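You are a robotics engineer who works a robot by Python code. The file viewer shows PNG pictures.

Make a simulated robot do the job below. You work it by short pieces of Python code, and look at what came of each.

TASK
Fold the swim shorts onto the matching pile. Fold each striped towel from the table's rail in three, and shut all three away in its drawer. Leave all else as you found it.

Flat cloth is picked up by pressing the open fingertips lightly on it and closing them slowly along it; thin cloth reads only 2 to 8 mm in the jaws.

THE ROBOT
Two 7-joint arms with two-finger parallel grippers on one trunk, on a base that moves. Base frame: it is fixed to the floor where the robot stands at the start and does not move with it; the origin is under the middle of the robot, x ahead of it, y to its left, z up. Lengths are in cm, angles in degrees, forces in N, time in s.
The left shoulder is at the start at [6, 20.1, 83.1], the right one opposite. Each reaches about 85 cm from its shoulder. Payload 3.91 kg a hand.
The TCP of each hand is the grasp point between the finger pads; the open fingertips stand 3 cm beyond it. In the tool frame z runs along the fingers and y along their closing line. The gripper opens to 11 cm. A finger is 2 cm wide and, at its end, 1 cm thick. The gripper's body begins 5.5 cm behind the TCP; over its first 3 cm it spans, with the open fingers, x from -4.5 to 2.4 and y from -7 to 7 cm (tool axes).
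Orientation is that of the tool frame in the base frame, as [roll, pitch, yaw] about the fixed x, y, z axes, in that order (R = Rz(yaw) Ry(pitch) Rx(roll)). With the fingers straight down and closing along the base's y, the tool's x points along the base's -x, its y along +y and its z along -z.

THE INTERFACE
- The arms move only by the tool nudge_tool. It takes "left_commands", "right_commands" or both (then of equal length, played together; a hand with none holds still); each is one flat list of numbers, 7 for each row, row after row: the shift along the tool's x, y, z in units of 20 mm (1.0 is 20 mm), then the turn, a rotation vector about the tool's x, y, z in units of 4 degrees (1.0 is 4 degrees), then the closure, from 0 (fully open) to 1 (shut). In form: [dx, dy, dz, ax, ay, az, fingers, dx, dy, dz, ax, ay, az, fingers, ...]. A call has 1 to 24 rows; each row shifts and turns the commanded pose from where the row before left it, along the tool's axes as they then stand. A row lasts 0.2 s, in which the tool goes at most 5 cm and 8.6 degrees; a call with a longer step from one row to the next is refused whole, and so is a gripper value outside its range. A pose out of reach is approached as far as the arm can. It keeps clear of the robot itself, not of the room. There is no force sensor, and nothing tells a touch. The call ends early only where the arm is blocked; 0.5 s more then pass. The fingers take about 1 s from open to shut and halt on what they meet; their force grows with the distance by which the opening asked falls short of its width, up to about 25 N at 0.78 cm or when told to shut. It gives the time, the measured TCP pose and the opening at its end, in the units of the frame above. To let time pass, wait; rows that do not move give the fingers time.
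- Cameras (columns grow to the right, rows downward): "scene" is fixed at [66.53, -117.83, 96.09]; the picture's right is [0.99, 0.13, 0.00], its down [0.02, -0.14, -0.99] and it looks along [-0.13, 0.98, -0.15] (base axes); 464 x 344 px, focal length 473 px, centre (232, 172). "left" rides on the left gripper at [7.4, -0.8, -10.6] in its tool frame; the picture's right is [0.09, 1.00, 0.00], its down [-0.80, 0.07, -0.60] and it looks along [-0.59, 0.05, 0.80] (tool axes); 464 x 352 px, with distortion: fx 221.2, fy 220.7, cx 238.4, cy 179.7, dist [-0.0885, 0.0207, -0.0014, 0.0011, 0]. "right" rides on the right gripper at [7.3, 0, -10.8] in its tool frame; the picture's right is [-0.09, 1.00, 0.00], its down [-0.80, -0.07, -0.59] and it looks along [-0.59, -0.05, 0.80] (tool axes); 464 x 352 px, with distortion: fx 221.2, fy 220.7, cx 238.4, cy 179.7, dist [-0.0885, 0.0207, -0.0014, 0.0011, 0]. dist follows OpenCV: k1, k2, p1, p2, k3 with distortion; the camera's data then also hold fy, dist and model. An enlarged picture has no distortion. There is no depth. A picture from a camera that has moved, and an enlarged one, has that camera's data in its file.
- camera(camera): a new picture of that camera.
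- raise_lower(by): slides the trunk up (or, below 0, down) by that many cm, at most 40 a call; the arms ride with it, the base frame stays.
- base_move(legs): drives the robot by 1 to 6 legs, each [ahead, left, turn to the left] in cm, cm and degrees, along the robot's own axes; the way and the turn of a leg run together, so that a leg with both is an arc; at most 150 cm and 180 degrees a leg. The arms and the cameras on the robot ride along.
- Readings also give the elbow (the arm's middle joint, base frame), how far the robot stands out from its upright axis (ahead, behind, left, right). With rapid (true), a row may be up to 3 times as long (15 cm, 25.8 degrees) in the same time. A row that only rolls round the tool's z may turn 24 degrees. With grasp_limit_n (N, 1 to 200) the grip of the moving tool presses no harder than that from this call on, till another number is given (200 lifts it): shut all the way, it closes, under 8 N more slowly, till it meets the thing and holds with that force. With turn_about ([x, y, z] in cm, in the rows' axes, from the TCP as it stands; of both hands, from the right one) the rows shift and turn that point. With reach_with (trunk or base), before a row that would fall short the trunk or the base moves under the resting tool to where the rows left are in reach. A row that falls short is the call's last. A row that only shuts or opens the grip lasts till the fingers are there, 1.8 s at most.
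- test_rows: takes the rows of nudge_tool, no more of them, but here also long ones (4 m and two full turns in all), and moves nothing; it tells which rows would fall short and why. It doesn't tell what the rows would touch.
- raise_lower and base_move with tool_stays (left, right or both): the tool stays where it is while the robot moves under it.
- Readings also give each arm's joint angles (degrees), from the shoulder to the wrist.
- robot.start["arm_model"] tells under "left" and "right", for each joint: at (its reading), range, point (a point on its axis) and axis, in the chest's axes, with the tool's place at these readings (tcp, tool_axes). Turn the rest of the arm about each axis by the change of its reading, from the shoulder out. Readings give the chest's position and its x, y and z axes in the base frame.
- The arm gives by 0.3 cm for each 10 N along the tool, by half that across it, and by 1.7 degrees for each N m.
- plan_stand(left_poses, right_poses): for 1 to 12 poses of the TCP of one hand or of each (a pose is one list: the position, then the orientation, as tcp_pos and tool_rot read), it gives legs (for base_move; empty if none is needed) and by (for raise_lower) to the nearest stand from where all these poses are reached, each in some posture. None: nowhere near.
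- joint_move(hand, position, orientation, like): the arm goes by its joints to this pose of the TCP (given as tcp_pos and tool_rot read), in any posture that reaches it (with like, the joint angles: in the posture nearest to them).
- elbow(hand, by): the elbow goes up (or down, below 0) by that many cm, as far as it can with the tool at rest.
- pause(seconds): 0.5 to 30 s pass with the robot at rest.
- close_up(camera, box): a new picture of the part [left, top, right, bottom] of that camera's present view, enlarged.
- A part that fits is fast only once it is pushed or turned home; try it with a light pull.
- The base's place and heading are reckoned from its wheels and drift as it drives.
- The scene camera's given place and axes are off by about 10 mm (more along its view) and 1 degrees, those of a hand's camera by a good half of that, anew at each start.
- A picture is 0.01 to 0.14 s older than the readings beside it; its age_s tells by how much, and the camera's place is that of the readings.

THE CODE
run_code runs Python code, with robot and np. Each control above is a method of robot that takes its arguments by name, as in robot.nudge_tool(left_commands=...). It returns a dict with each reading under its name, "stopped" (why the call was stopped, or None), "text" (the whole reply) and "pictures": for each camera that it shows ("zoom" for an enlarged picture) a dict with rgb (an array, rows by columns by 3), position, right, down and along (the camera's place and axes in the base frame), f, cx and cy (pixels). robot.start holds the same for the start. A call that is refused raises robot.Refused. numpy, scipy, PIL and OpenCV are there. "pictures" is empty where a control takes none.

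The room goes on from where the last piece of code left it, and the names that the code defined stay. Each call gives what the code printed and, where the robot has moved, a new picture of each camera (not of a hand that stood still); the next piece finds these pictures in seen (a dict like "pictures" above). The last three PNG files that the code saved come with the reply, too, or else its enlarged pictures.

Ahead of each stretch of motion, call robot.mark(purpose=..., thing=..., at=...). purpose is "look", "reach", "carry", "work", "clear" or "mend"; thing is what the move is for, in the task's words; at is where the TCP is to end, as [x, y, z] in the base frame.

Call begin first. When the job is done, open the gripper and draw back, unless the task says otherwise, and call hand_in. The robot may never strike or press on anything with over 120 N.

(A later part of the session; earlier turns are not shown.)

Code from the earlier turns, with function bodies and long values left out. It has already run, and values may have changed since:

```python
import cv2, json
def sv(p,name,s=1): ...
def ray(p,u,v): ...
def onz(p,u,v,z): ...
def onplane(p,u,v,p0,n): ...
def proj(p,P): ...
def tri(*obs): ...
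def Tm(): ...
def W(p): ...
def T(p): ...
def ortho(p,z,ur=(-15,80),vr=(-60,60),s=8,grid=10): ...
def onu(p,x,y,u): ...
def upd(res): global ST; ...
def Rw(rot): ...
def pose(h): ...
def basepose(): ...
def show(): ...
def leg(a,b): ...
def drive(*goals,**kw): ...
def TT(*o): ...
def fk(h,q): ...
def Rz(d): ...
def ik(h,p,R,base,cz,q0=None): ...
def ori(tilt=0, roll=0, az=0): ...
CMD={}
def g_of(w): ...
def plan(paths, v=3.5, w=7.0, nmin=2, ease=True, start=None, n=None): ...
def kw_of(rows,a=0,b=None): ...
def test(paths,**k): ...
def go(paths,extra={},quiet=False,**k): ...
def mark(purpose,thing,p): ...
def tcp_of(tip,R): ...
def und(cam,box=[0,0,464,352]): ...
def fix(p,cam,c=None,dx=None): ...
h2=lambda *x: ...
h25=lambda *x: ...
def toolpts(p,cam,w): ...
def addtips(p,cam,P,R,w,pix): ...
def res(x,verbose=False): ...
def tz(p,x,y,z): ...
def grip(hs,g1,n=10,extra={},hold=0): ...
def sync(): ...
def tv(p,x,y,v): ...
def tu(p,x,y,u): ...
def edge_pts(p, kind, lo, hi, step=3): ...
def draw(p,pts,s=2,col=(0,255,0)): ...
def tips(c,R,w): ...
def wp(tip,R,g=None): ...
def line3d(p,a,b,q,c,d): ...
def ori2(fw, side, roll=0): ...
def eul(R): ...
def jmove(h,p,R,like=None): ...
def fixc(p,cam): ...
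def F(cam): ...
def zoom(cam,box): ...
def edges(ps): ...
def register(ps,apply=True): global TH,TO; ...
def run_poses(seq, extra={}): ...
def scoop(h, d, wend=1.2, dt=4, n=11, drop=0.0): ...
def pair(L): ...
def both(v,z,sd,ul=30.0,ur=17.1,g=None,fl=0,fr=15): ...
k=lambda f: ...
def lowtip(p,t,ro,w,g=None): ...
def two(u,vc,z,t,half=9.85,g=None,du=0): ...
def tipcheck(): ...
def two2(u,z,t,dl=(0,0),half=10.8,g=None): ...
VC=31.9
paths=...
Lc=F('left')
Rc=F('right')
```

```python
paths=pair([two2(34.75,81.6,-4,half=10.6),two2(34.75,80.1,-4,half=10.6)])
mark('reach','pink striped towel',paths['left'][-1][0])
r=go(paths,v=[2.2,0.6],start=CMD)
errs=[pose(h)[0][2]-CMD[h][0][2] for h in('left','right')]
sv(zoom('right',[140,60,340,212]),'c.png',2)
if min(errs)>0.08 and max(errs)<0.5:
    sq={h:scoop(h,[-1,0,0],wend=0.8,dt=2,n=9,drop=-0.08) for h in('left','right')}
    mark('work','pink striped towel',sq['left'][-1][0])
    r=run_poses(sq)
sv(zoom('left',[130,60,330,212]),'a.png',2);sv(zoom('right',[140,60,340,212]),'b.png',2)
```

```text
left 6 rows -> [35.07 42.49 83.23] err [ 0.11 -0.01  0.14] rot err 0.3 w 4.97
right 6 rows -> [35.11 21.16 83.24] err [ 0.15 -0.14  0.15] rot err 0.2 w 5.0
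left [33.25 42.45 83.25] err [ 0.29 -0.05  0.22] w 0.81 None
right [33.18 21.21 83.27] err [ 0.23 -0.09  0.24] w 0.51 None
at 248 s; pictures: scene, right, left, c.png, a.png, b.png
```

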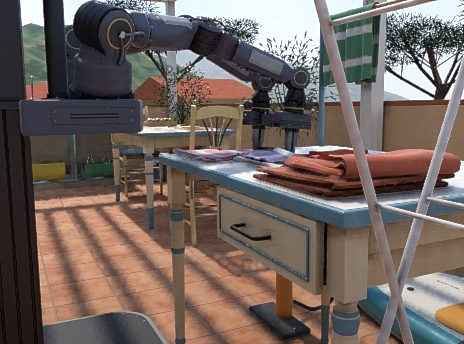

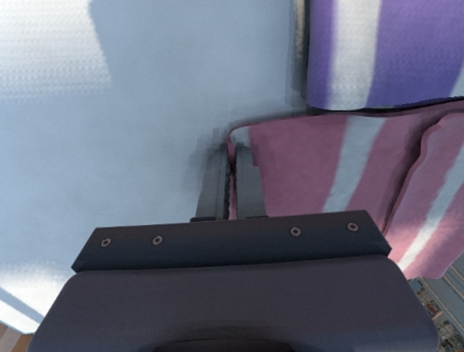

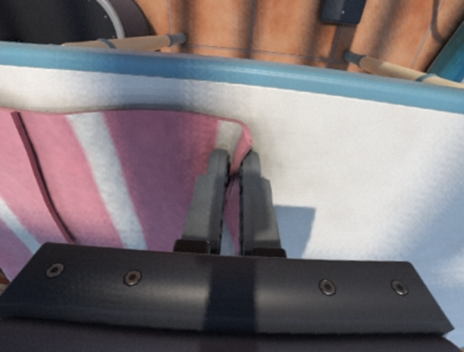

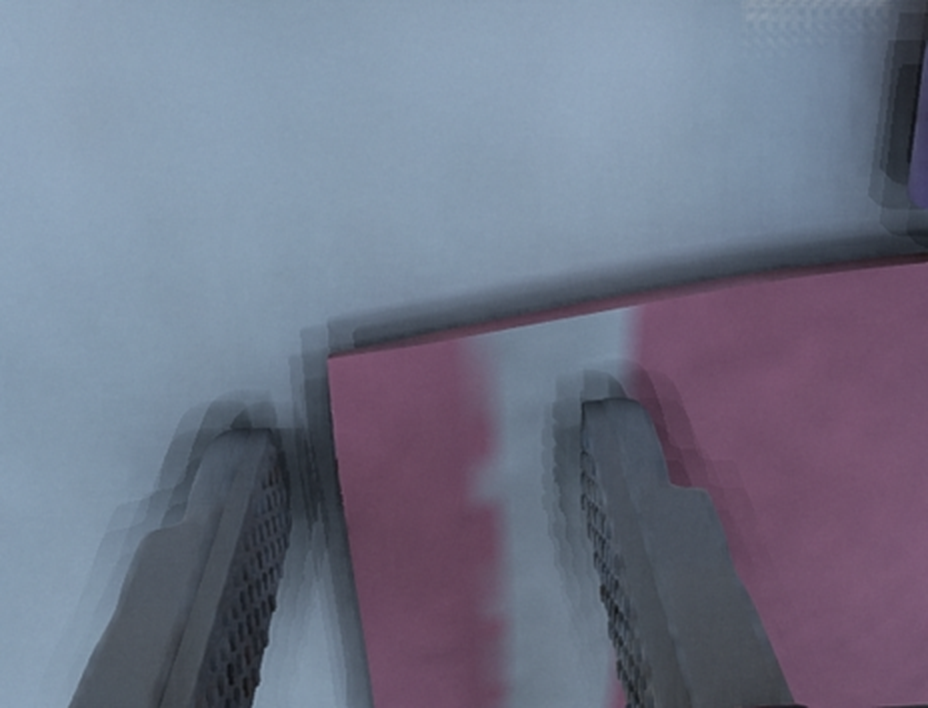

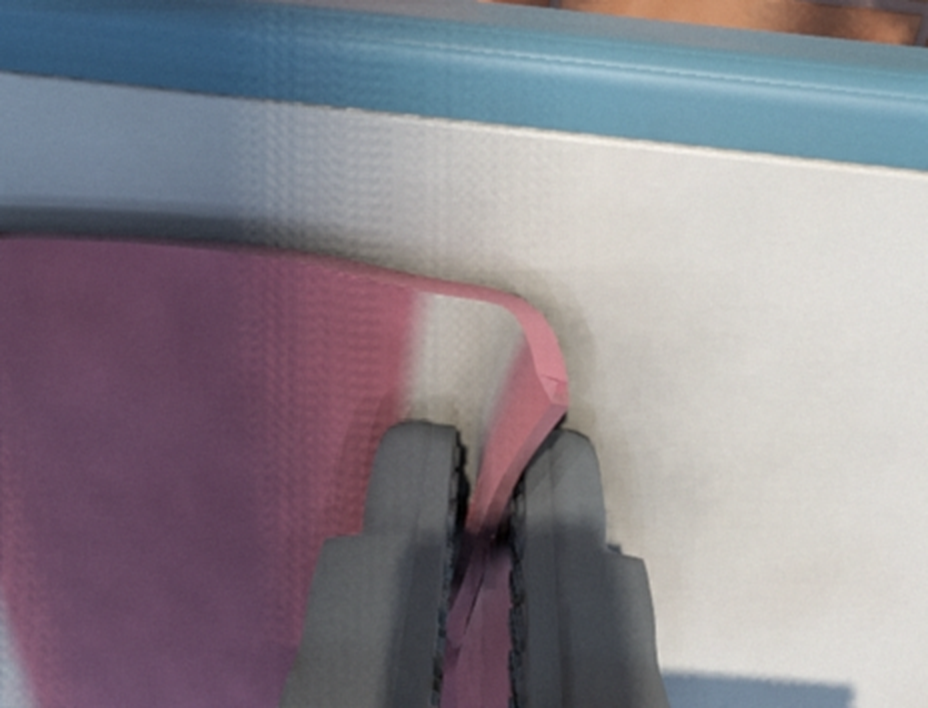

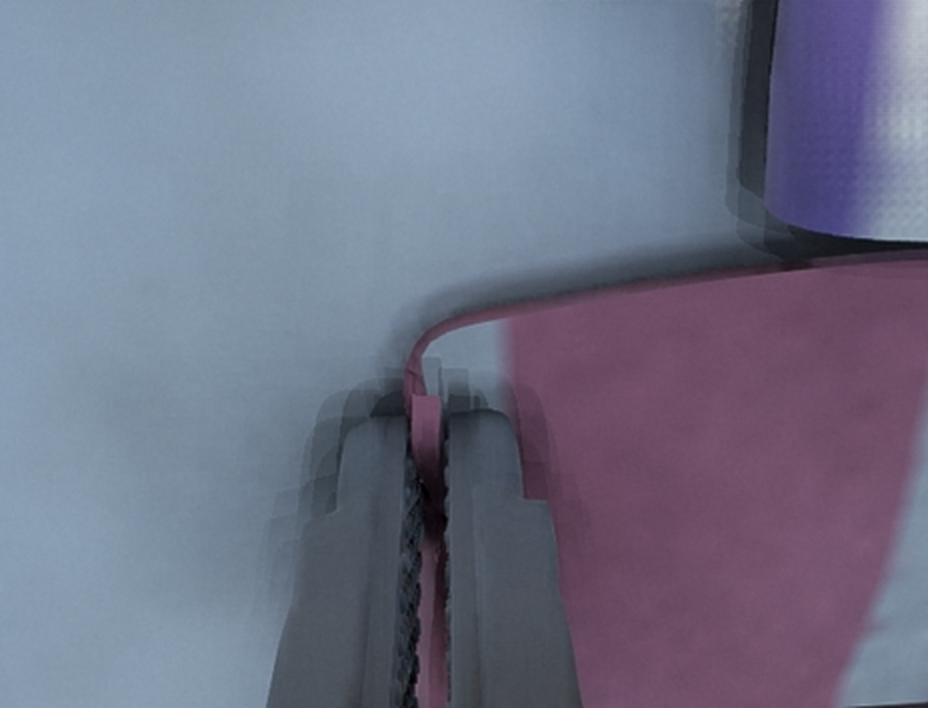

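```python
VC=32.0
paths=pair([two2(31,85,6,half=10.6),two2(26,90.3,28,half=10.6)])
mark('work','pink striped towel',[3,42.6,84.5])
r=go(paths,v=2.2,start=CMD)
b=basepose();r=drive([b[0]-12.5,b[1],b[2]]);sync();show()
paths=pair([two2(8.3,86.5,42,half=10.6),two2(5.3,82.5,46,half=10.6)])
test(paths,v=2,start=CMD)
r=go(paths,v=2,start=CMD)
sv(zoom('right',[130,40,400,240]),'a.png',2);sv(zoom('left',[70,40,340,240]),'b.png',2)
```

```text
left 8 rows -> [24.69 42.57 92.89] err [ 0.1  -0.03 -0.06] rot err 0.1 w 0.65
right 8 rows -> [24.67 21.25 92.91] err [ 0.08 -0.15 -0.04] rot err 0.3 w 0.38
legs [[-12.5, 0.06, 0.0]]
t 252.6 stopped None base [-42.06  33.53   0.26] chest z 114.1
left [12.35 42.74 92.77] z [ 0.46  0.   -0.89] x [-0.  1.  0.] w 0.65 q [-33.7, 54.6, -26.4, 103.1, -52.4, 7.2, -22.4] elb [-13.4   46.28 137.8 ]
right [12.36 21.36 92.74] z [ 0.47  0.   -0.88] x [ 0.01 -1.   -0.  ] w 0.38 q [-53.1, 74.4, -64.9, 105.4, -84.3, -30.0, 27.3] elb [-16.71  34.92 131.6 ]
every row is in reach
left 8 rows -> [ 2.96 42.62 84.69] err [-0.18  0.02  0.11] rot err 0.3 w 0.65
right 8 rows -> [ 2.92 21.4  84.7 ] err [-0.22  0.    0.12] rot err 0.2 w 0.38
at 256 s; pictures: scene, right, left, a.png, b.png
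```

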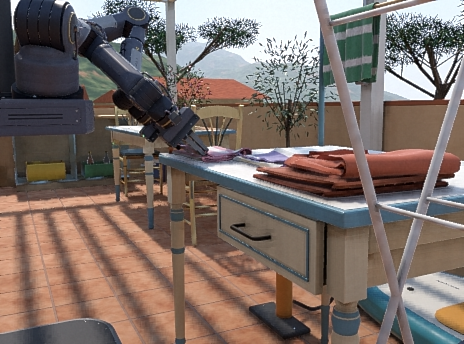

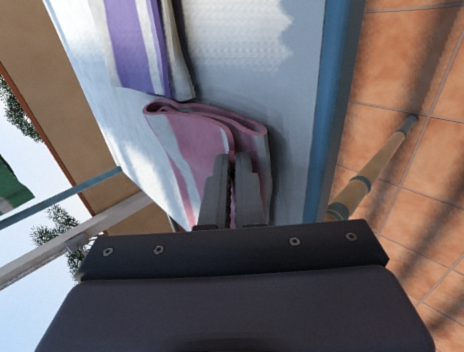

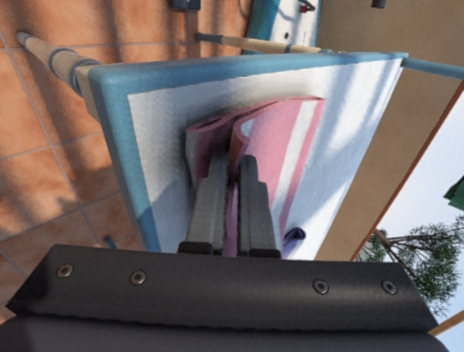

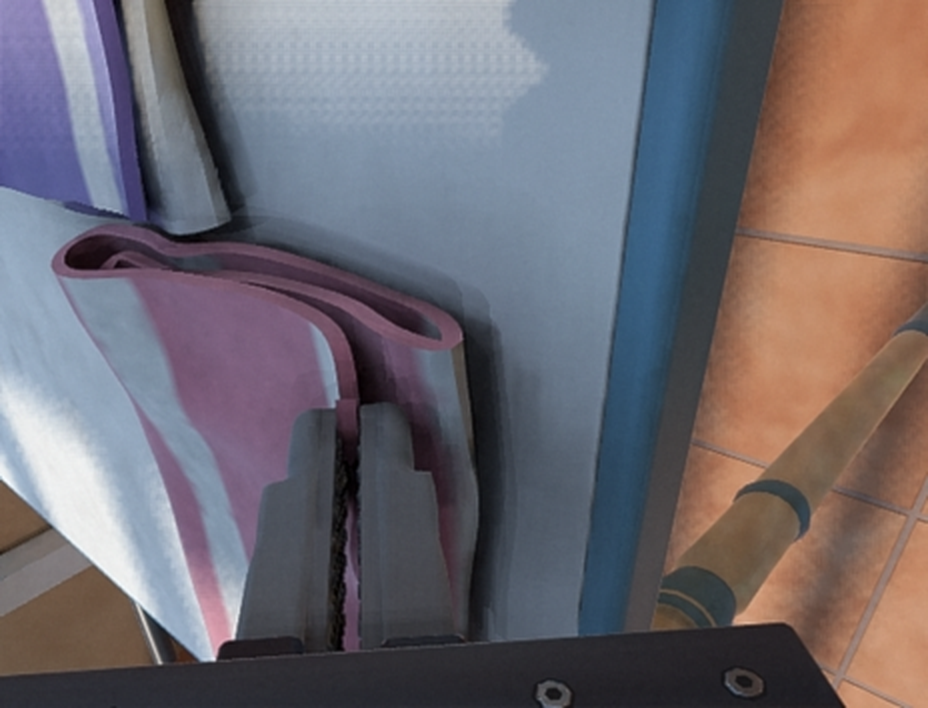

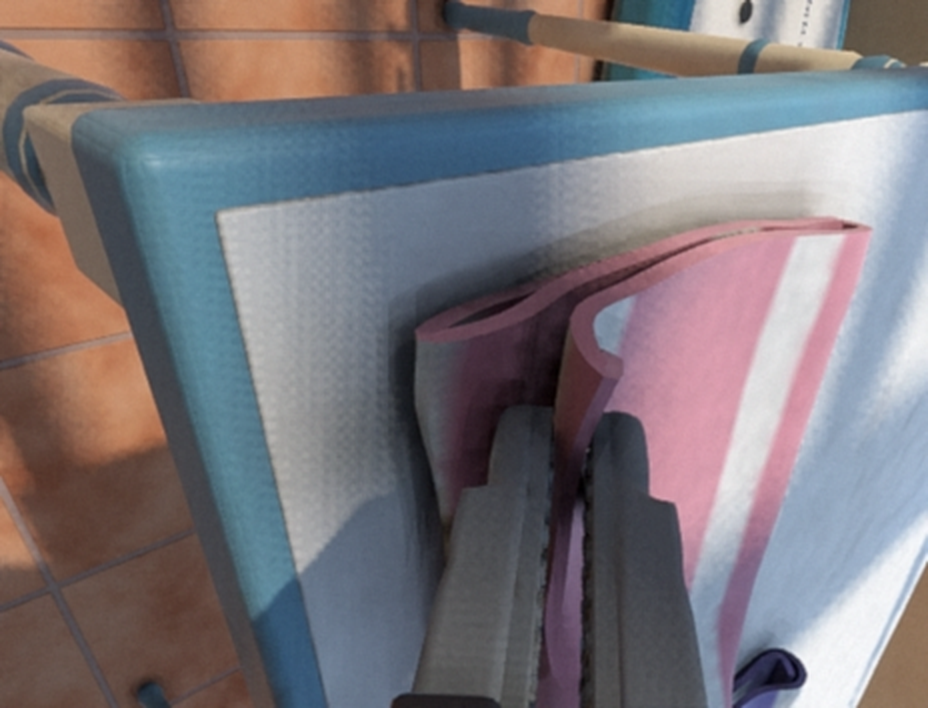

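```python
mark('clear','pink striped towel',[4,42.6,98])
r=grip(['left','right'],g_of(2.0),n=3)
paths=pair([two2(3.2,83.1,34,half=10.6),two2(-1,83.8,22,half=10.6),two2(5,95,18,half=10.6,g=g_of(2.8))])
test(paths,v=[1.2,1.8,3],start=CMD)
r=go(paths,v=[1.2,1.8,3],w=5,start=CMD);show()
Lc=F('left');Rc=F('right')
sv(np.concatenate([ortho(Lc,81,ur=(-5,35),vr=(8,52),s=11,grid=5),ortho(Rc,81,ur=(-5,35),vr=(8,52),s=11,grid=5)],1),'a.png')
register([Lc,Rc],apply=False)
for b in([-9,11,14],[-10,11,10],[-8,12,8]):
    print(b)
    for h,v,ro,q in(('left',41,-90,[10,60,0,70,-20,-60,-95]),('right',20.3,90,[-20,80,-30,70,20,-60,-70])):
        for u,z,t in((50,106,88),(63.3,105.8,130),(52.5,80,-4),(38,82,-32),(60,132,55),(22,97,8)):
            R=ori(t,ro);q,e,P=ik(h,tcp_of([u,v,z],R),R,b,114,q);print('  ',h,u,z,q.round(0),round(e,2),'elb',P[3].round(0),'wr',P[5].round(0))
```

```text
left [ 2.94 42.63 84.8 ] w 1.97 t 257.3 None
right [ 2.99 21.45 84.69] w 1.97 t 257.3 None
every row is in reach
left 11 rows -> [ 3.81 42.6  97.95] err [-0.27 -0.    0.1 ] rot err 0.2 w 2.73
right 11 rows -> [ 3.81 21.42 97.98] err [-0.26  0.02  0.13] rot err 0.3 w 2.78
t 260.1 stopped None base [-42.07  33.53   0.26] chest z 114.18
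left [ 3.81 42.6  97.95] z [ 0.31  0.   -0.95] x [-0.  1.  0.] w 2.73 q [0.7, 40.8, 25.6, 113.8, -74.2, 42.1, -12.3] elb [-14.36  62.97 138.1 ]
right [ 3.81 21.42 97.98] z [ 0.31 -0.   -0.95] x [ 0. -1.  0.] w 2.78 q [-63.0, 60.8, -67.7, 116.3, -113.3, -32.2, 47.5] elb [-22.8   32.59 138.7 ]
front 7 range 31.0 45.0 slope 0.43 mean 0.12 rms 0.01
left 22 range 2.0 48.0 slope -0.31 mean 47.17 rms 0.25
front 5 range 13.0 33.0 slope 0.16 mean 0.21 rms 0.01
shift [ 0.04  0.36 -0.21]
[-9, 11, 14]
   left 50 106 [   4.   48.   -0.  112.  -19.  -64. -103.] 0.0 elb [ 14.  47. 135.] wr [ 27.  41. 107.]
   left 63.3 105.8 [  5.  90.   1.  50. -27. -87. -93.] 0.0 elb [ 24.  43. 113.] wr [45. 41. 91.]
   left 52.5 80 [ -2.  91.  -1.  22. -20.  74. -94.] 0.01 elb [ 25.  39. 114.] wr [ 54.  41. 103.]
   left 38 82 [ -2.  82.  -4.  43. -20.  89. -91.] 0.0 elb [ 24.  40. 119.] wr [ 50.  41. 102.]
   left 60 132 [-14.  37.   4.  50. -22.  43. -89.] 0.0 elb [ 10.  41. 141.] wr [ 41.  41. 145.]
   left 22 97 [ -8.  18.  -9. 127. -31.  31. -80.] 0.0 elb [ -0.  44. 145.] wr [ 19.  41. 120.]
   right 50 106 [ -49.   64.  -25.  109.   53.  -70. -103.] 0.0 elb [ 17.  14. 136.] wr [ 27.  20. 107.]
   right 63.3 105.8 [-28.  98. -39.  59.  45. -92. -98.] 0.0 elb [ 26.  16. 115.] wr [45. 20. 91.]
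   right 52.5 80 [-24.  88. -42.  44.  28.  63. -74.] 0.01 elb [ 29.  12. 120.] wr [ 54.  20. 103.]
   right 38 82 [-26.  85. -34.  56.  30.  80. -75.] 0.0 elb [ 28.  12. 122.] wr [ 50.  20. 102.]
   right 60 132 [-60.  55. -74.  57.  14.  47. -67.] 0.0 elb [ 11.  12. 141.] wr [ 41.  20. 145.]
   right 22 97 [-85.  52. -51. 119.  29.  37. -59.] 0.0 elb [ -1.  11. 143.] wr [ 19.  20. 120.]
[-10, 11, 10]
   left 50 106 [   7.   46.   -2.  113.  -19.  -65. -102.] 0.0 elb [ 14.  47. 135.] wr [ 27.  41. 107.]
   left 63.3 105.8 [  8.  88.  -0.  51. -27. -88. -93.] 0.0 elb [ 24.  43. 114.] wr [45. 41. 91.]
   left 52.5 80 [  1.  87.  -3.  26. -19.  72. -94.] 0.01 elb [ 25.  39. 115.] wr [ 54.  41. 103.]
   left 38 82 [  1.  80.  -6.  45. -19.  88. -92.] 0.0 elb [ 25.  40. 119.] wr [ 50.  41. 102.]
   left 60 132 [-11.  35.   2.  52. -22.  43. -89.] 0.0 elb [ 10.  41. 141.] wr [ 41.  41. 145.]
   left 22 97 [ -5.  16. -11. 128. -31.  30. -80.] 0.0 elb [ -0.  44. 145.] wr [ 19.  41. 120.]
   right 50 106 [ -50.   66.  -24.  105.   51.  -68. -105.] 0.0 elb [ 16.  13. 135.] wr [ 27.  20. 107.]
   right 63.3 105.8 [ -28.  101.  -37.   51.   43.  -89. -102.] 0.0 elb [ 25.  14. 114.] wr [45. 20. 91.]
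   right 52.5 80 [-23.  94. -43.  32.  28.  69. -71.] 0.01 elb [ 27.  11. 116.] wr [ 54.  20. 103.]
   right 38 82 [-27.  89. -35.  47.  31.  85. -73.] 0.0 elb [ 26.  11. 120.] wr [ 50.  20. 102.]
   right 60 132 [-57.  58. -71.  49.  14.  49. -67.] 0.0 elb [ 12.  11. 139.] wr [ 41.  20. 145.]
   right 22 97 [-84.  53. -49. 116.  28.  38. -60.] 0.0 elb [ -1.  11. 142.] wr [ 19.  20. 120.]
[-8, 12, 8]
   left 50 106 [   9.   44.   -2.  118.  -18.  -69. -103.] 0.0 elb [ 16.  48. 136.] wr [ 27.  41. 107.]
   left 63.3 105.8 [ 10.  84.  -0.  61. -26. -94. -96.] 0.0 elb [ 27.  44. 116.] wr [45. 41. 91.]
   left 52.5 80 [  1.  79.  -6.  42. -17.  63. -92.] 0.01 elb [ 27.  40. 120.] wr [ 54.  41. 103.]
   left 38 82 [  1.  75.  -8.  56. -16.  81. -90.] 0.0 elb [ 27.  41. 122.] wr [ 50.  41. 102.]
   left 60 132 [-12.  29.  -2.  61. -21.  39. -87.] 0.0 elb [ 10.  42. 143.] wr [ 41.  41. 145.]
   left 22 97 [ -7.  12. -14. 133. -32.  29. -78.] 0.0 elb [  0.  44. 145.] wr [ 19.  41. 120.]
   right 50 106 [ -52.   65.  -23.  108.   51.  -70. -104.] 0.0 elb [ 17.  13. 136.] wr [ 27.  20. 107.]
   right 63.3 105.8 [ -32.  100.  -36.   56.   43.  -91. -100.] 0.0 elb [ 26.  15. 115.] wr [45. 20. 91.]
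   right 52.5 80 [-28.  91. -41.  40.  27.  65. -73.] 0.01 elb [ 28.  12. 119.] wr [ 54.  20. 103.]
   right 38 82 [-30.  87. -33.  53.  30.  82. -75.] 0.0 elb [ 27.  12. 121.] wr [ 50.  20. 102.]
   right 60 132 [-62.  56. -71.  54.  13.  47. -67.] 0.0 elb [ 11.  11. 140.] wr [ 41.  20. 145.]
   right 22 97 [-87.  52. -48. 118.  28.  37. -59.] 0.0 elb [ -1.  11. 143.] wr [ 19.  20. 120.]
at 260 s; pictures: scene, right, left, a.png
```

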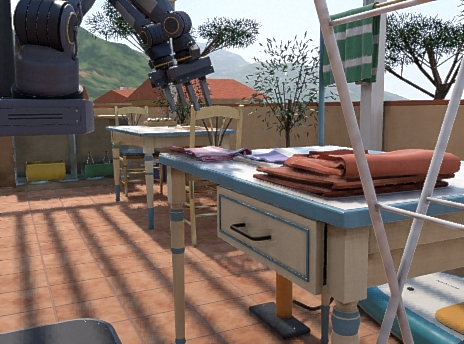

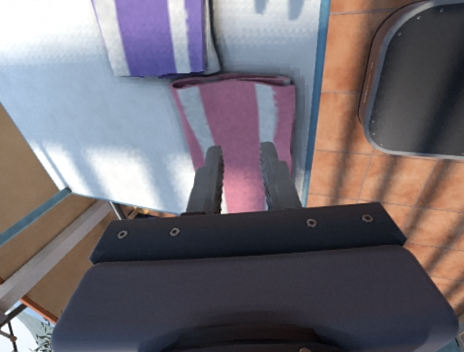

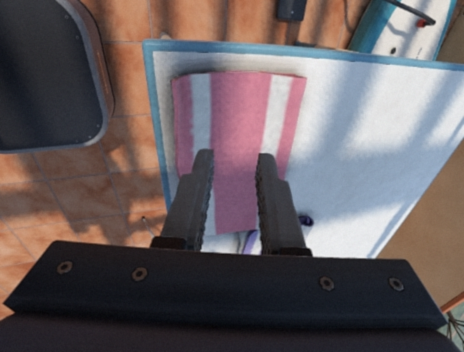

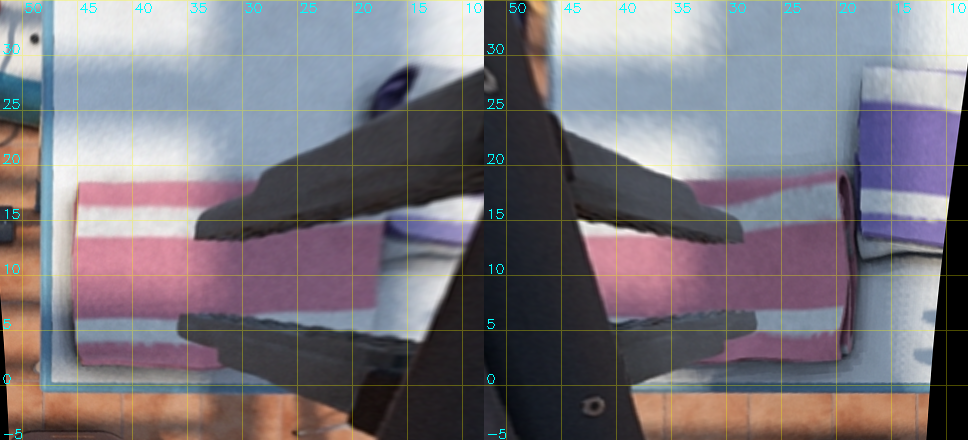

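```python
register([Lc,Rc])
mark('reach','green striped towel',[47,41,106])
r=drive([-31,9,12],[-8.3,9.3,12]);sync();show()
VC=30.6
paths=pair([two2(44,100,50,half=10.4),two2(50,106,88,half=10.3,g=g_of(2.8))])
test(paths,start=CMD)
```

```text
front 7 range 31.0 45.0 slope 0.43 mean 0.12 rms 0.01
left 22 range 2.0 48.0 slope -0.31 mean 47.17 rms 0.25
front 5 range 13.0 33.0 slope 0.16 mean 0.21 rms 0.01
shift [ 0.04  0.36 -0.21]
legs [[8.58, -25.13, 11.53], [22.27, -4.43, 0.0]]
t 263.7 stopped None base [-8.06  9.5  12.37] chest z 114.17
left [35.34 27.93 97.9 ] z [ 0.3   0.07 -0.95] x [-0.21  0.98  0.  ] w 2.73 q [0.8, 40.9, 25.6, 113.8, -74.2, 42.1, -12.3] elb [ 13.28  44.03 138.1 ]
right [39.84  7.22 97.91] z [ 0.3   0.06 -0.95] x [ 0.21 -0.98  0.  ] w 2.78 q [-62.8, 61.0, -67.8, 116.1, -113.4, -32.5, 47.7] elb [ 11.45  12.59 138.6 ]
every row is in reach
at 264 s; pictures: scene, right, left
```

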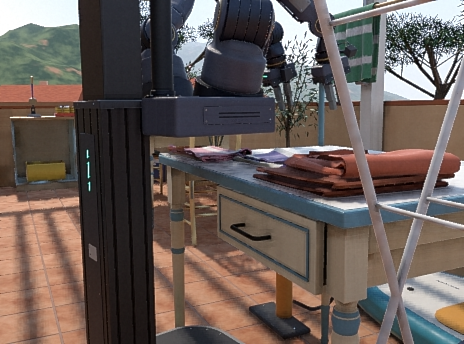

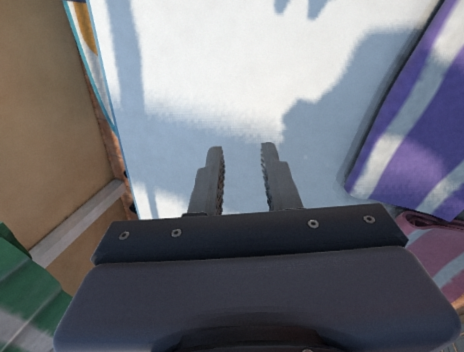

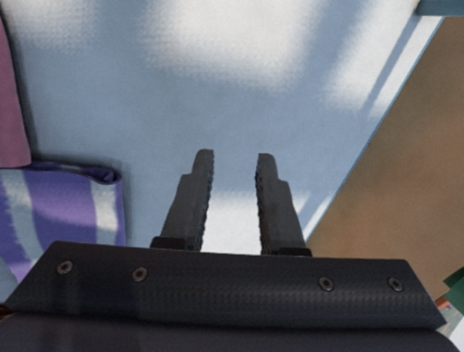

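```python
mark('reach','green striped towel',[55,41,101.5])
r=go(paths,start=CMD);show()
PL=zoom('left',[100,0,464,260]);PR=zoom('right',[0,0,364,260])
paths=pair([two2(57.5,103,120,half=10.3)])
test(paths,v=2.5,w=5.5,start=CMD)
r=go(paths,v=2.5,w=5.5,start=CMD);show()
PL2=zoom('left',[120,20,400,232]);PR2=zoom('right',[70,20,350,232])
up=lambda p:cv2.resize(p['rgb'],None,fx=2,fy=2,interpolation=cv2.INTER_CUBIC)
sv(np.concatenate([up(PL)[:,150:600],up(PR)[:,400:850]],1),'a.png');sv(PL2,'b.png',2);sv(PR2,'c.png',2)
```

```text
left 12 rows -> [ 47.04  40.84 106.11] err [ 0.04 -0.06  0.01] rot err 0.1 w 2.73
right 12 rows -> [ 47.    20.28 106.17] err [-0.01 -0.02  0.07] rot err 0.4 w 2.78
t 268.8 stopped None base [-8.08  9.49 12.37] chest z 114.23
left [ 47.04  40.84 106.11] z [ 1.   -0.   -0.03] x [0. 1. 0.] w 2.73 q [-16.0, 51.0, -30.9, 114.8, -17.5, -72.9, -81.7] elb [ 18.19  36.39 136.7 ]
right [ 47.    20.28 106.17] z [ 1.   -0.   -0.04] x [-0. -1. -0.] w 2.78 q [-77.0, 85.6, -55.9, 107.7, -113.2, 40.1, 95.2] elb [  3.28  22.01 128.  ]
every row is in reach
left 7 rows -> [ 54.93  40.79 101.66] err [ 0.03 -0.11  0.16] rot err 0.2 w 2.73
right 7 rows -> [ 54.91  20.24 101.53] err [ 0.01 -0.06  0.03] rot err 0.2 w 2.78
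t 272.1 stopped None base [-8.08  9.49 12.37] chest z 114.17
left [ 54.93  40.79 101.66] z [ 0.87 -0.    0.5 ] x [ 0.  1. -0.] w 2.73 q [9.8, 77.0, -1.3, 79.7, -29.0, -94.5, -98.2] elb [ 23.67  45.11 119.41]
right [ 54.91  20.24 101.53] z [ 0.87 -0.    0.5 ] x [-0. -1. -0.] w 2.78 q [-54.4, 108.6, -57.2, 77.9, -104.3, 73.8, 94.8] elb [ 14.42  22.6  113.  ]
at 272 s; pictures: scene, right, left, a.png, b.png, c.png
```

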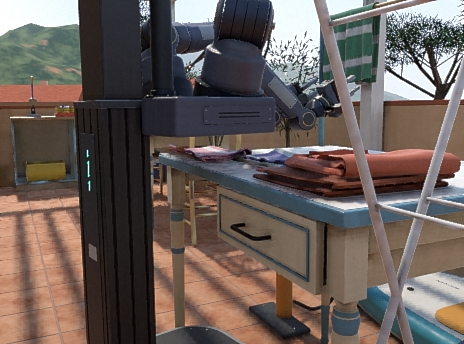

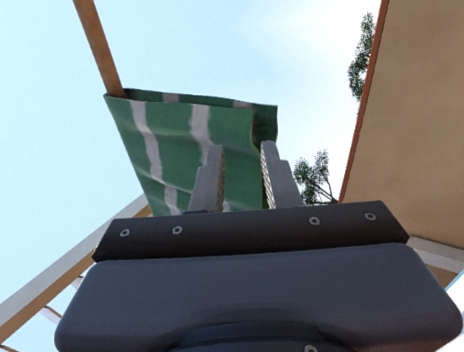

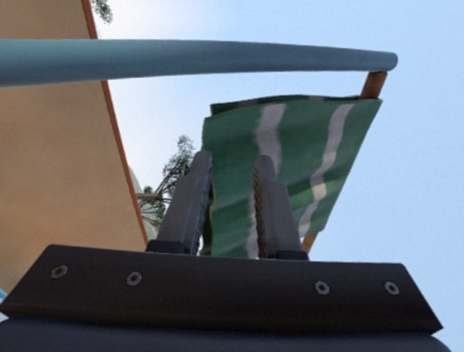

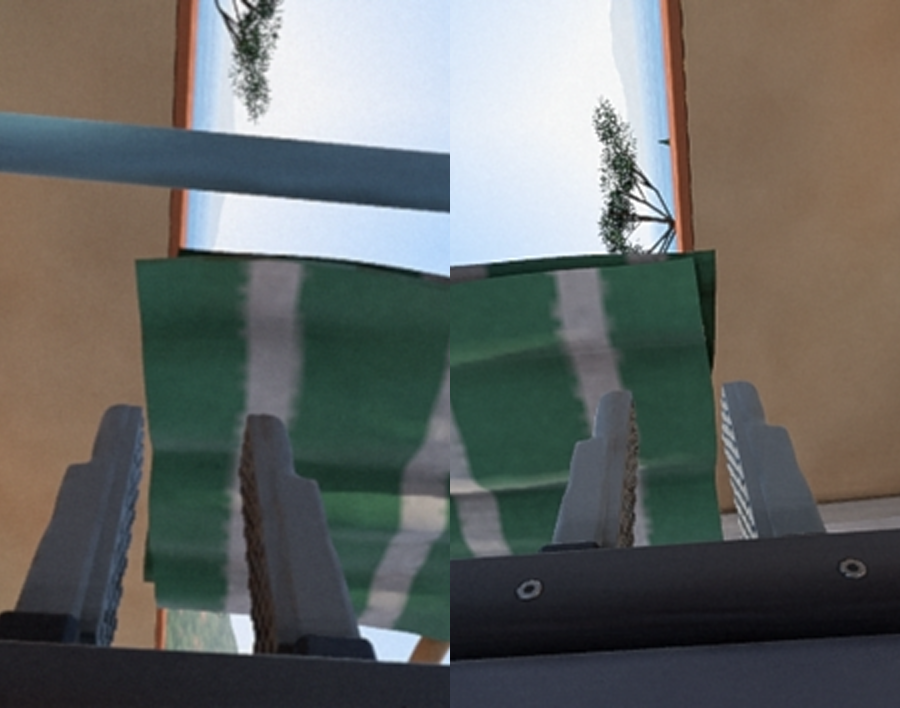

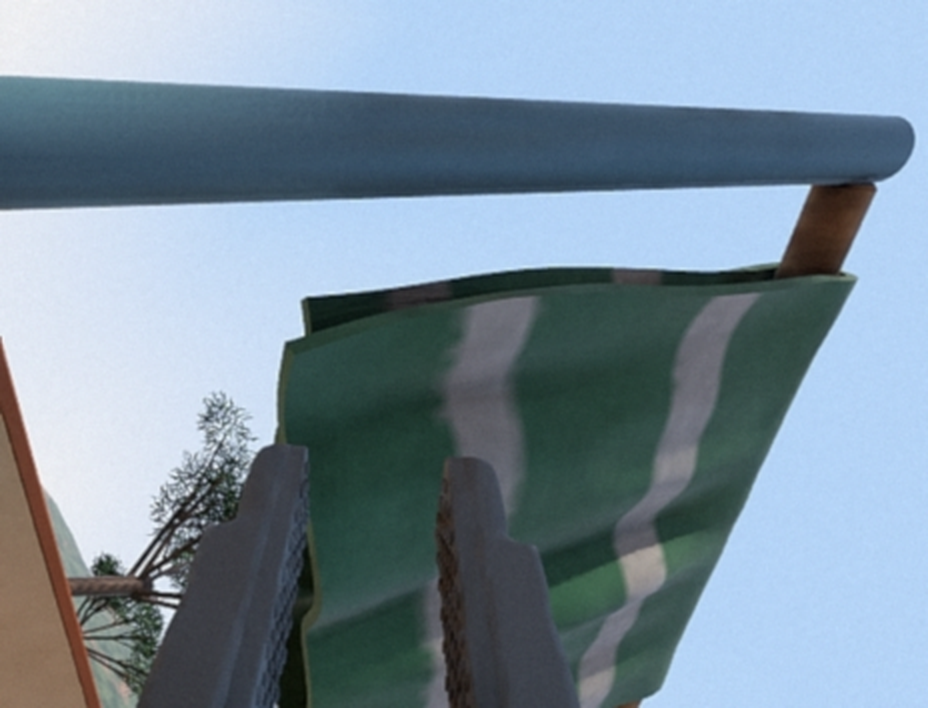

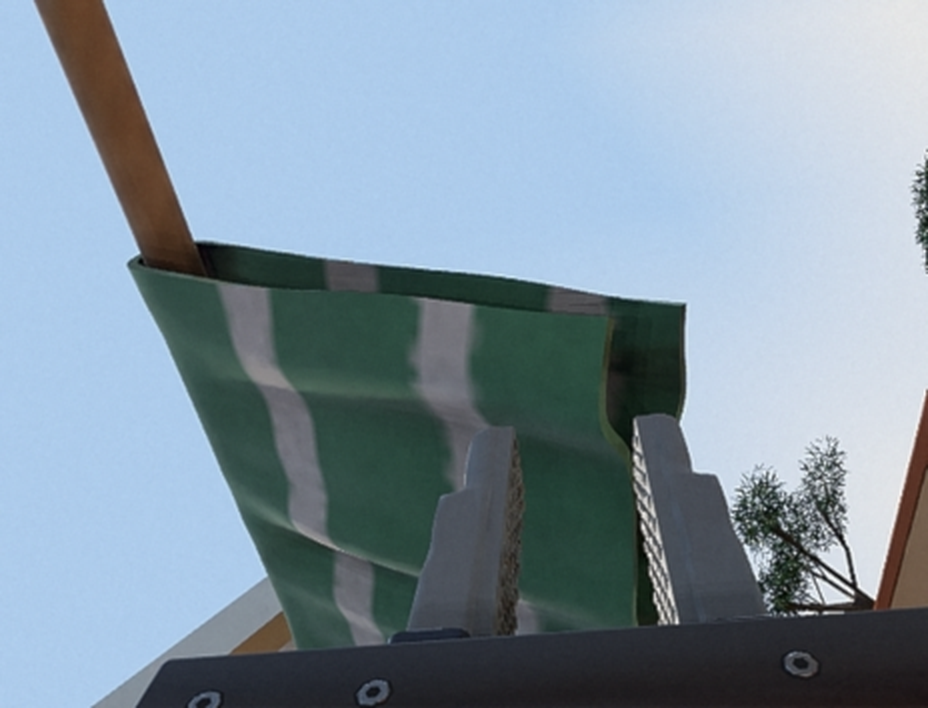

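```python
print('FL',TT((PL,(136+150)/2,260/2),(PL2,286/2,341/2)))
print('BL',TT((PL,(179+150)/2,250/2),(PL2,303/2,299/2)))
print('FR',TT((PL,(155+150)/2,608/2),(PR,(693-450+400)/2,259/2),(PR2,610/2,316/2)))
print('BR',TT((PL,(144+150)/2,581/2),(PR,(715-450+400)/2,251/2),(PR2,686/2,303/2)))
for z in(102.5,102.8): print('front L',[tz(PL2,x/2,y/2,z).round(1)[:2] for x,y in((286,341),(281,380),(279,420),(281,440))])
print('front R',[tz(PR2,x/2,y/2,104.2).round(1)[:2] for x,y in((610,316),(604,370),(604,425),(625,455))])
print('back R',[tz(PR2,x/2,y/2,103.0).round(1)[:2] for x,y in((686,303),(684,350),(684,400))])
```

```text
FL (array([ 61.38,  42.51, 102.8 ]), [0.05, 0.05])
BL (array([ 64.19,  42.41, 104.47]), [0.06, 0.06])
FR (array([ 61.99,  18.36, 104.18]), [0.2, 0.15, 0.08])
BR (array([ 64.28,  18.61, 102.9 ]), [0.02, 0.08, 0.07])
front L [array([60.6, 42.9]), array([61. , 41.8]), array([61.2, 40.7]), array([61.1, 40.2])]
front L [array([61.3, 42.6]), array([61.7, 41.5]), array([61.9, 40.3]), array([61.8, 39.8])]
front R [array([61.9, 18.3]), array([61.4, 19.6]), array([61.2, 21.3]), array([62.6, 23. ])]
back R [array([64.6, 18.7]), array([64.6, 20.1]), array([64.7, 21.9])]
at 272 s; pictures: none, as the robot has not moved
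```

```python
vl,vr=40.3,20.4;w=2.8
paths={'left':[lowtip([60.2,vl,100.8],129,-90,w),lowtip([62.1,vl,102.35],130,-90,w),lowtip([63.8,vl,103.95],130,-90,w)],
       'right':[lowtip([59.7,vr,102.0],129,90,w),lowtip([61.7,vr,103.65],130,90,w),lowtip([63.6,vr,105.25],130,90,w)]}
test(paths,v=1.2,start=CMD)
mark('reach','green striped towel',paths['left'][-1][0])
r=go(paths,v=[1.0,1.0,1.0],w=4,start=CMD);show()
sv(zoom('left',[130,40,350,210]),'a.png',2);sv(zoom('right',[130,30,350,200]),'b.png',2)
```

```text
every row is in reach
left 9 rows -> [ 60.6   40.23 103.12] err [-0.   -0.07  0.03] rot err 0.3 w 2.73
right 9 rows -> [ 60.4   20.34 104.44] err [-0.   -0.06  0.05] rot err 0.0 w 2.78
t 274.9 stopped None base [-8.08  9.49 12.37] chest z 114.18
left [ 60.6   40.23 103.12] z [ 0.76 -0.    0.64] x [0. 1. 0.] w 2.73 q [7.9, 86.8, 0.7, 56.6, -29.0, -91.5, -94.4] elb [ 25.21  42.54 114.4 ]
right [ 60.4   20.34 104.44] z [ 0.77 -0.    0.64] x [-0. -1. -0.] w 2.78 q [-41.1, 107.3, -58.8, 60.9, -111.0, 81.5, 88.0] elb [ 20.99  19.13 112.  ]
at 275 s; pictures: scene, right, left, a.png, b.png
```

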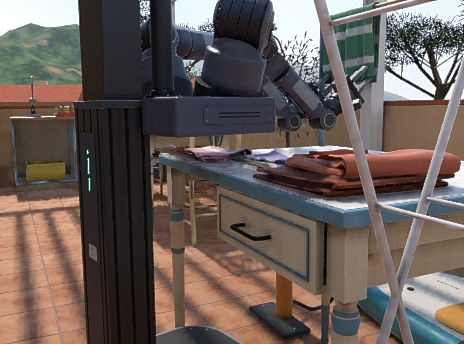

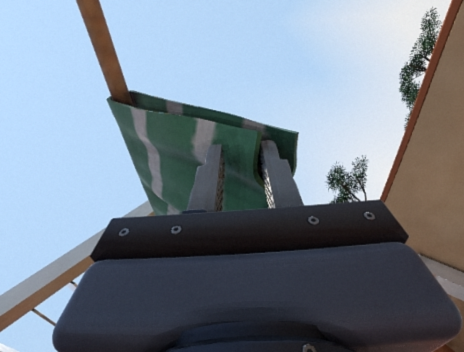

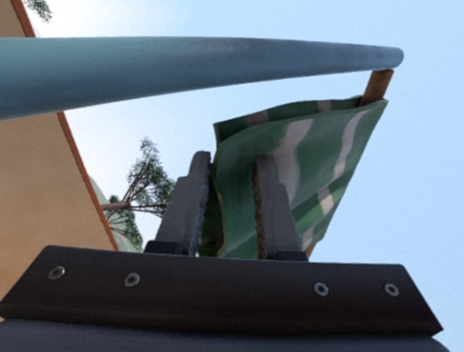

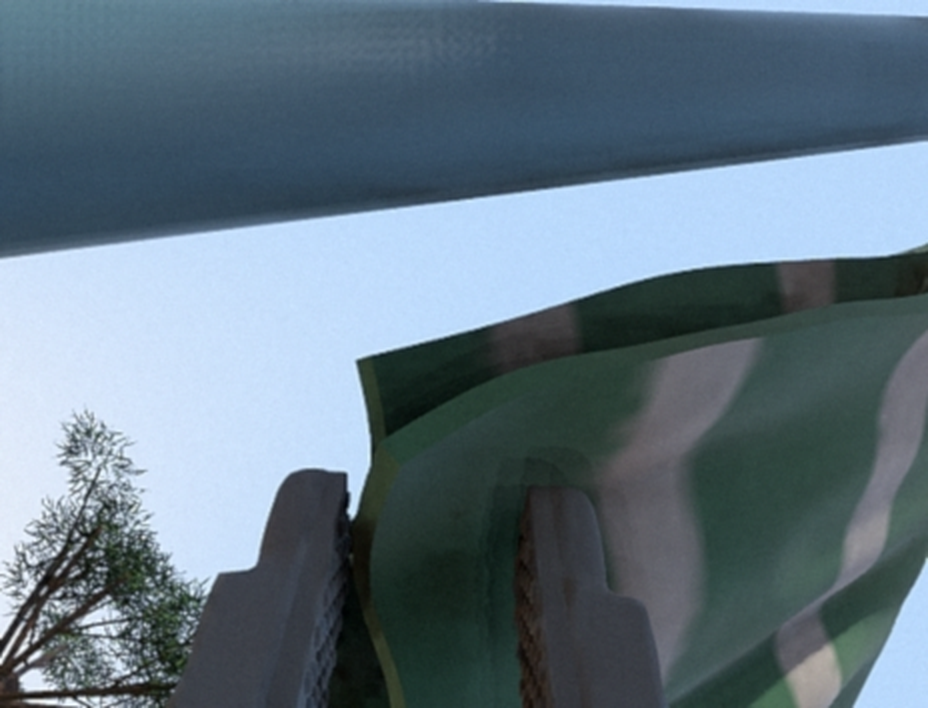

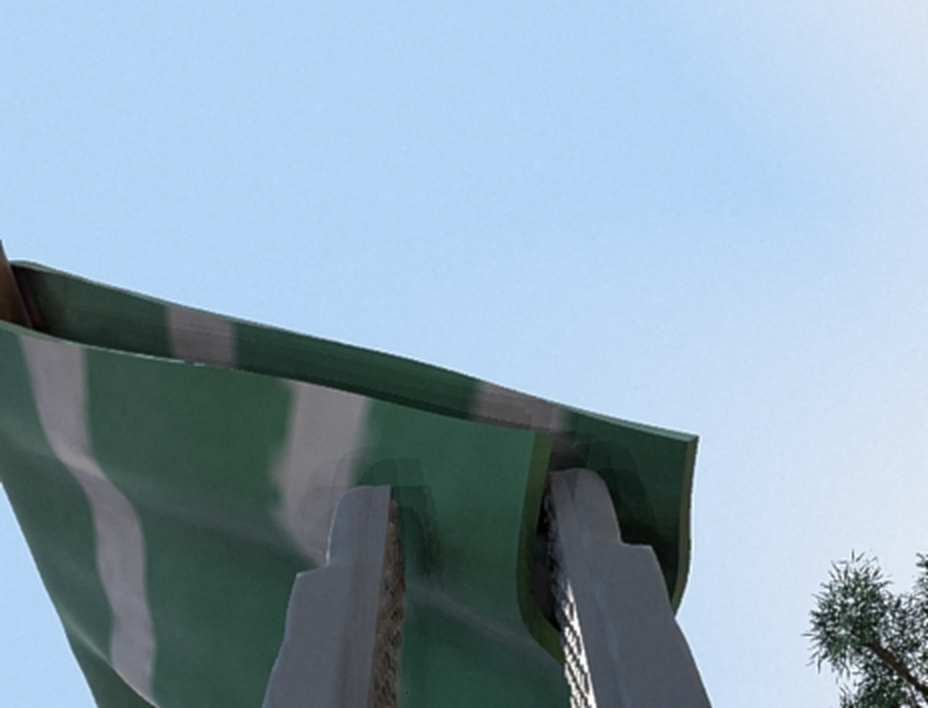

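```python
mark('work','green striped towel',CMD['left'][0])
r=grip(['left','right'],1.0,n=6,hold=2)
sv(zoom('left',[130,40,350,210]),'a.png',2);sv(zoom('right',[130,30,350,200]),'b.png',2)
```

```text
left [ 60.56  40.22 103.1 ] w 0.38 t 282.6 None
right [ 60.38  20.31 104.43] w 0.46 t 282.6 None
at 283 s; pictures: scene, right, left, a.png, b.png
```

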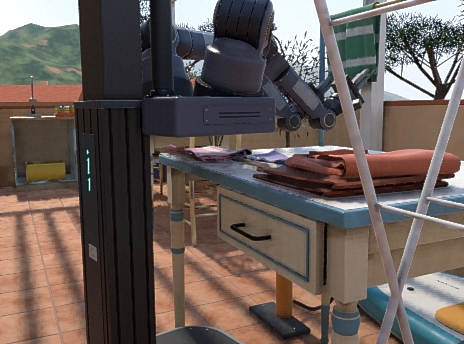

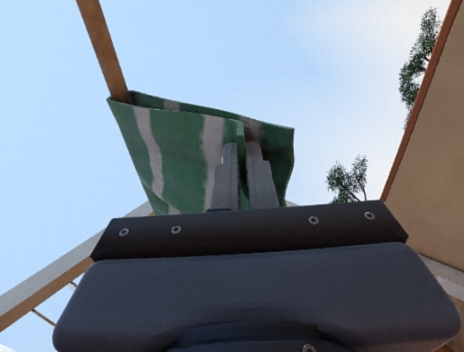

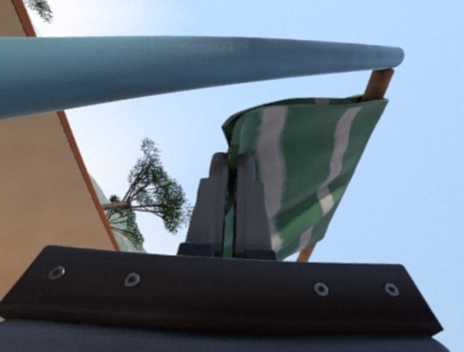

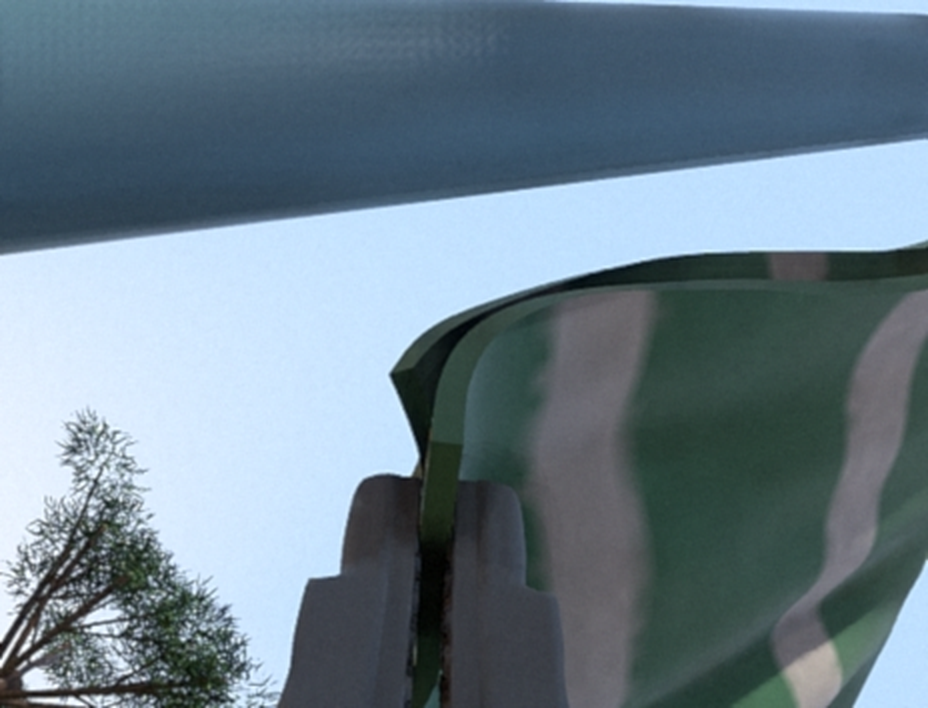

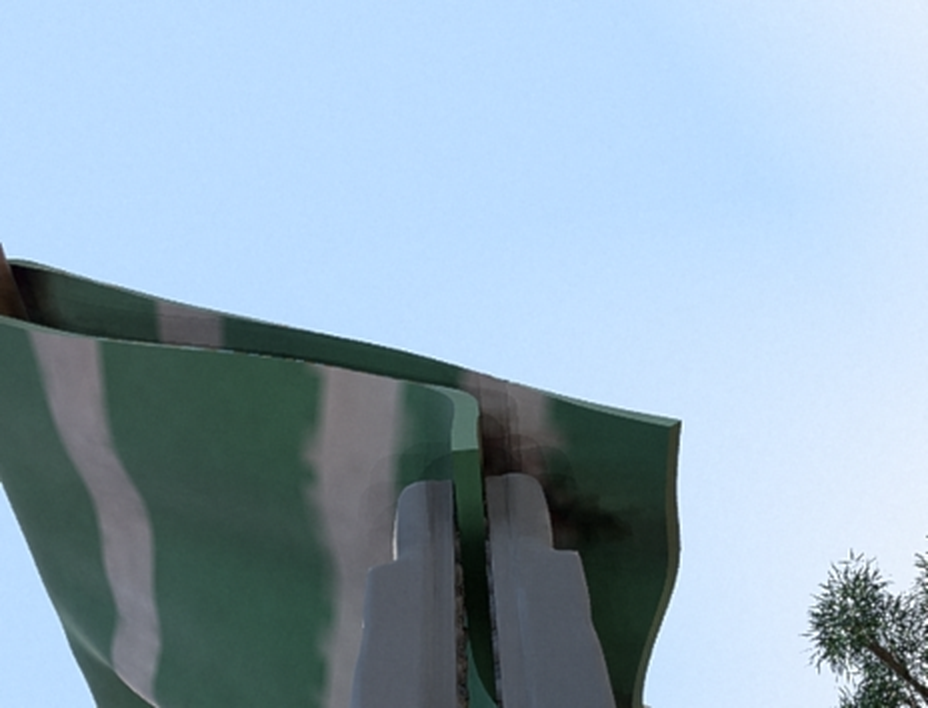

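```python
VC=30.4
paths=pair([two2(57,107.5,124,(0,-0.8),half=10.2),two2(50,114,112,half=10.6),two2(42,127,88,half=10.8),two2(35,141,64,half=10.8),two2(30.5,151,60,half=10.8)])
rows,_=plan(paths,v=3,start=CMD);print(len(rows['left']))
test(paths,v=3,start=CMD)
```

```text
22
every row is in reach
at 283 s; pictures: scene
```

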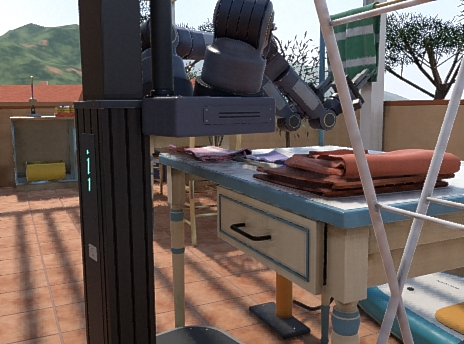

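```python
mark('carry','green striped towel',paths['left'][-1][0])
r=go(paths,v=3,start=CMD);show()
```

```text
left 22 rows -> [ 27.91  41.07 152.55] err [ 0.   -0.13  0.05] rot err 0.1 w 0.3
right 22 rows -> [ 27.81  19.52 152.54] err [-0.09 -0.08  0.04] rot err 0.3 w 0.43
t 288.2 stopped None base [-8.08  9.49 12.37] chest z 114.2
left [ 27.91  41.07 152.55] z [ 0.87  0.   -0.5 ] x [0. 1. 0.] w 0.3 q [-16.7, -11.1, 9.1, 72.5, -22.3, 65.7, -88.1] elb [-15.25  41.91 144.7 ]
right [ 27.81  19.52 152.54] z [ 0.87  0.   -0.5 ] x [-0.   -1.   -0.01] w 0.43 q [-96.0, 25.4, -41.9, 58.6, -48.2, 88.0, -34.5] elb [  0.2   -6.22 147.8 ]
at 289 s; pictures: scene, right, left
```

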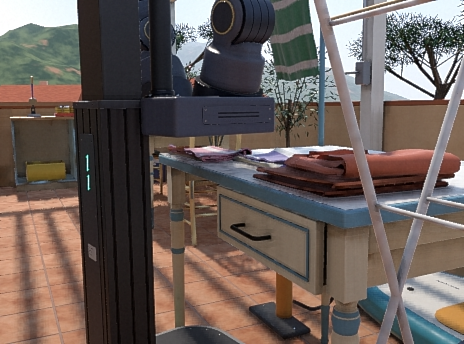

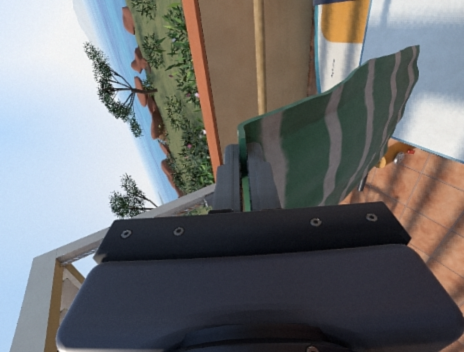

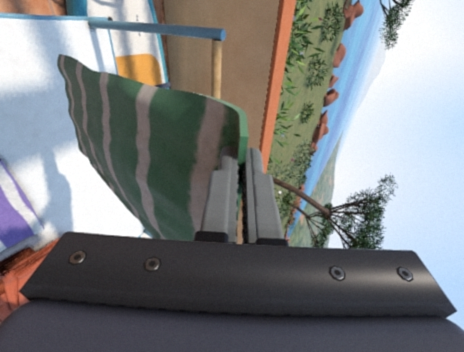

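```python
VC=32.0
paths=pair([two2(48,138,54,half=10.9),two2(57.8,132,50,half=10.9)])
test(paths,v=2.6,start=CMD)
mark('carry','green striped towel',paths['left'][-1][0])
r=go(paths,v=[3,2],start=CMD);show()
S=zoom('scene',[290,60,400,170]);sv(S,'a.png',2)
Lc=F('left');Rc=F('right');sv(np.concatenate([up(Lc)[:520,:600],up(Rc)[:520,328:]],1),'b.png')
lay=pair([two2(51,131,46,half=10.9),two2(44,124.5,40,half=10.9),two2(32.5,115.5,25,half=10.9)])
test(lay,v=2.6,start=CMD)
```

```text
every row is in reach
left 15 rows -> [ 55.47  42.78 133.96] err [-0.03 -0.12  0.03] rot err 0.2 w 0.3
right 15 rows -> [ 55.47  21.01 133.96] err [-0.03 -0.09  0.03] rot err 0.2 w 0.43
t 295.9 stopped None base [-8.08  9.49 12.37] chest z 114.2
left [ 55.47  42.78 133.96] z [ 0.77  0.   -0.64] x [0. 1. 0.] w 0.3 q [-10.2, 30.6, 2.2, 54.6, -18.2, 48.6, -94.0] elb [  8.7   41.05 142.6 ]
right [ 55.47  21.01 133.96] z [ 0.76 -0.   -0.64] x [-0. -1. -0.] w 0.43 q [-51.6, 43.1, -34.2, 53.9, -28.1, 57.4, -45.7] elb [ 14.42   2.52 143.6 ]
every row is in reach
at 298 s; pictures: scene, right, left, a.png, b.png
```

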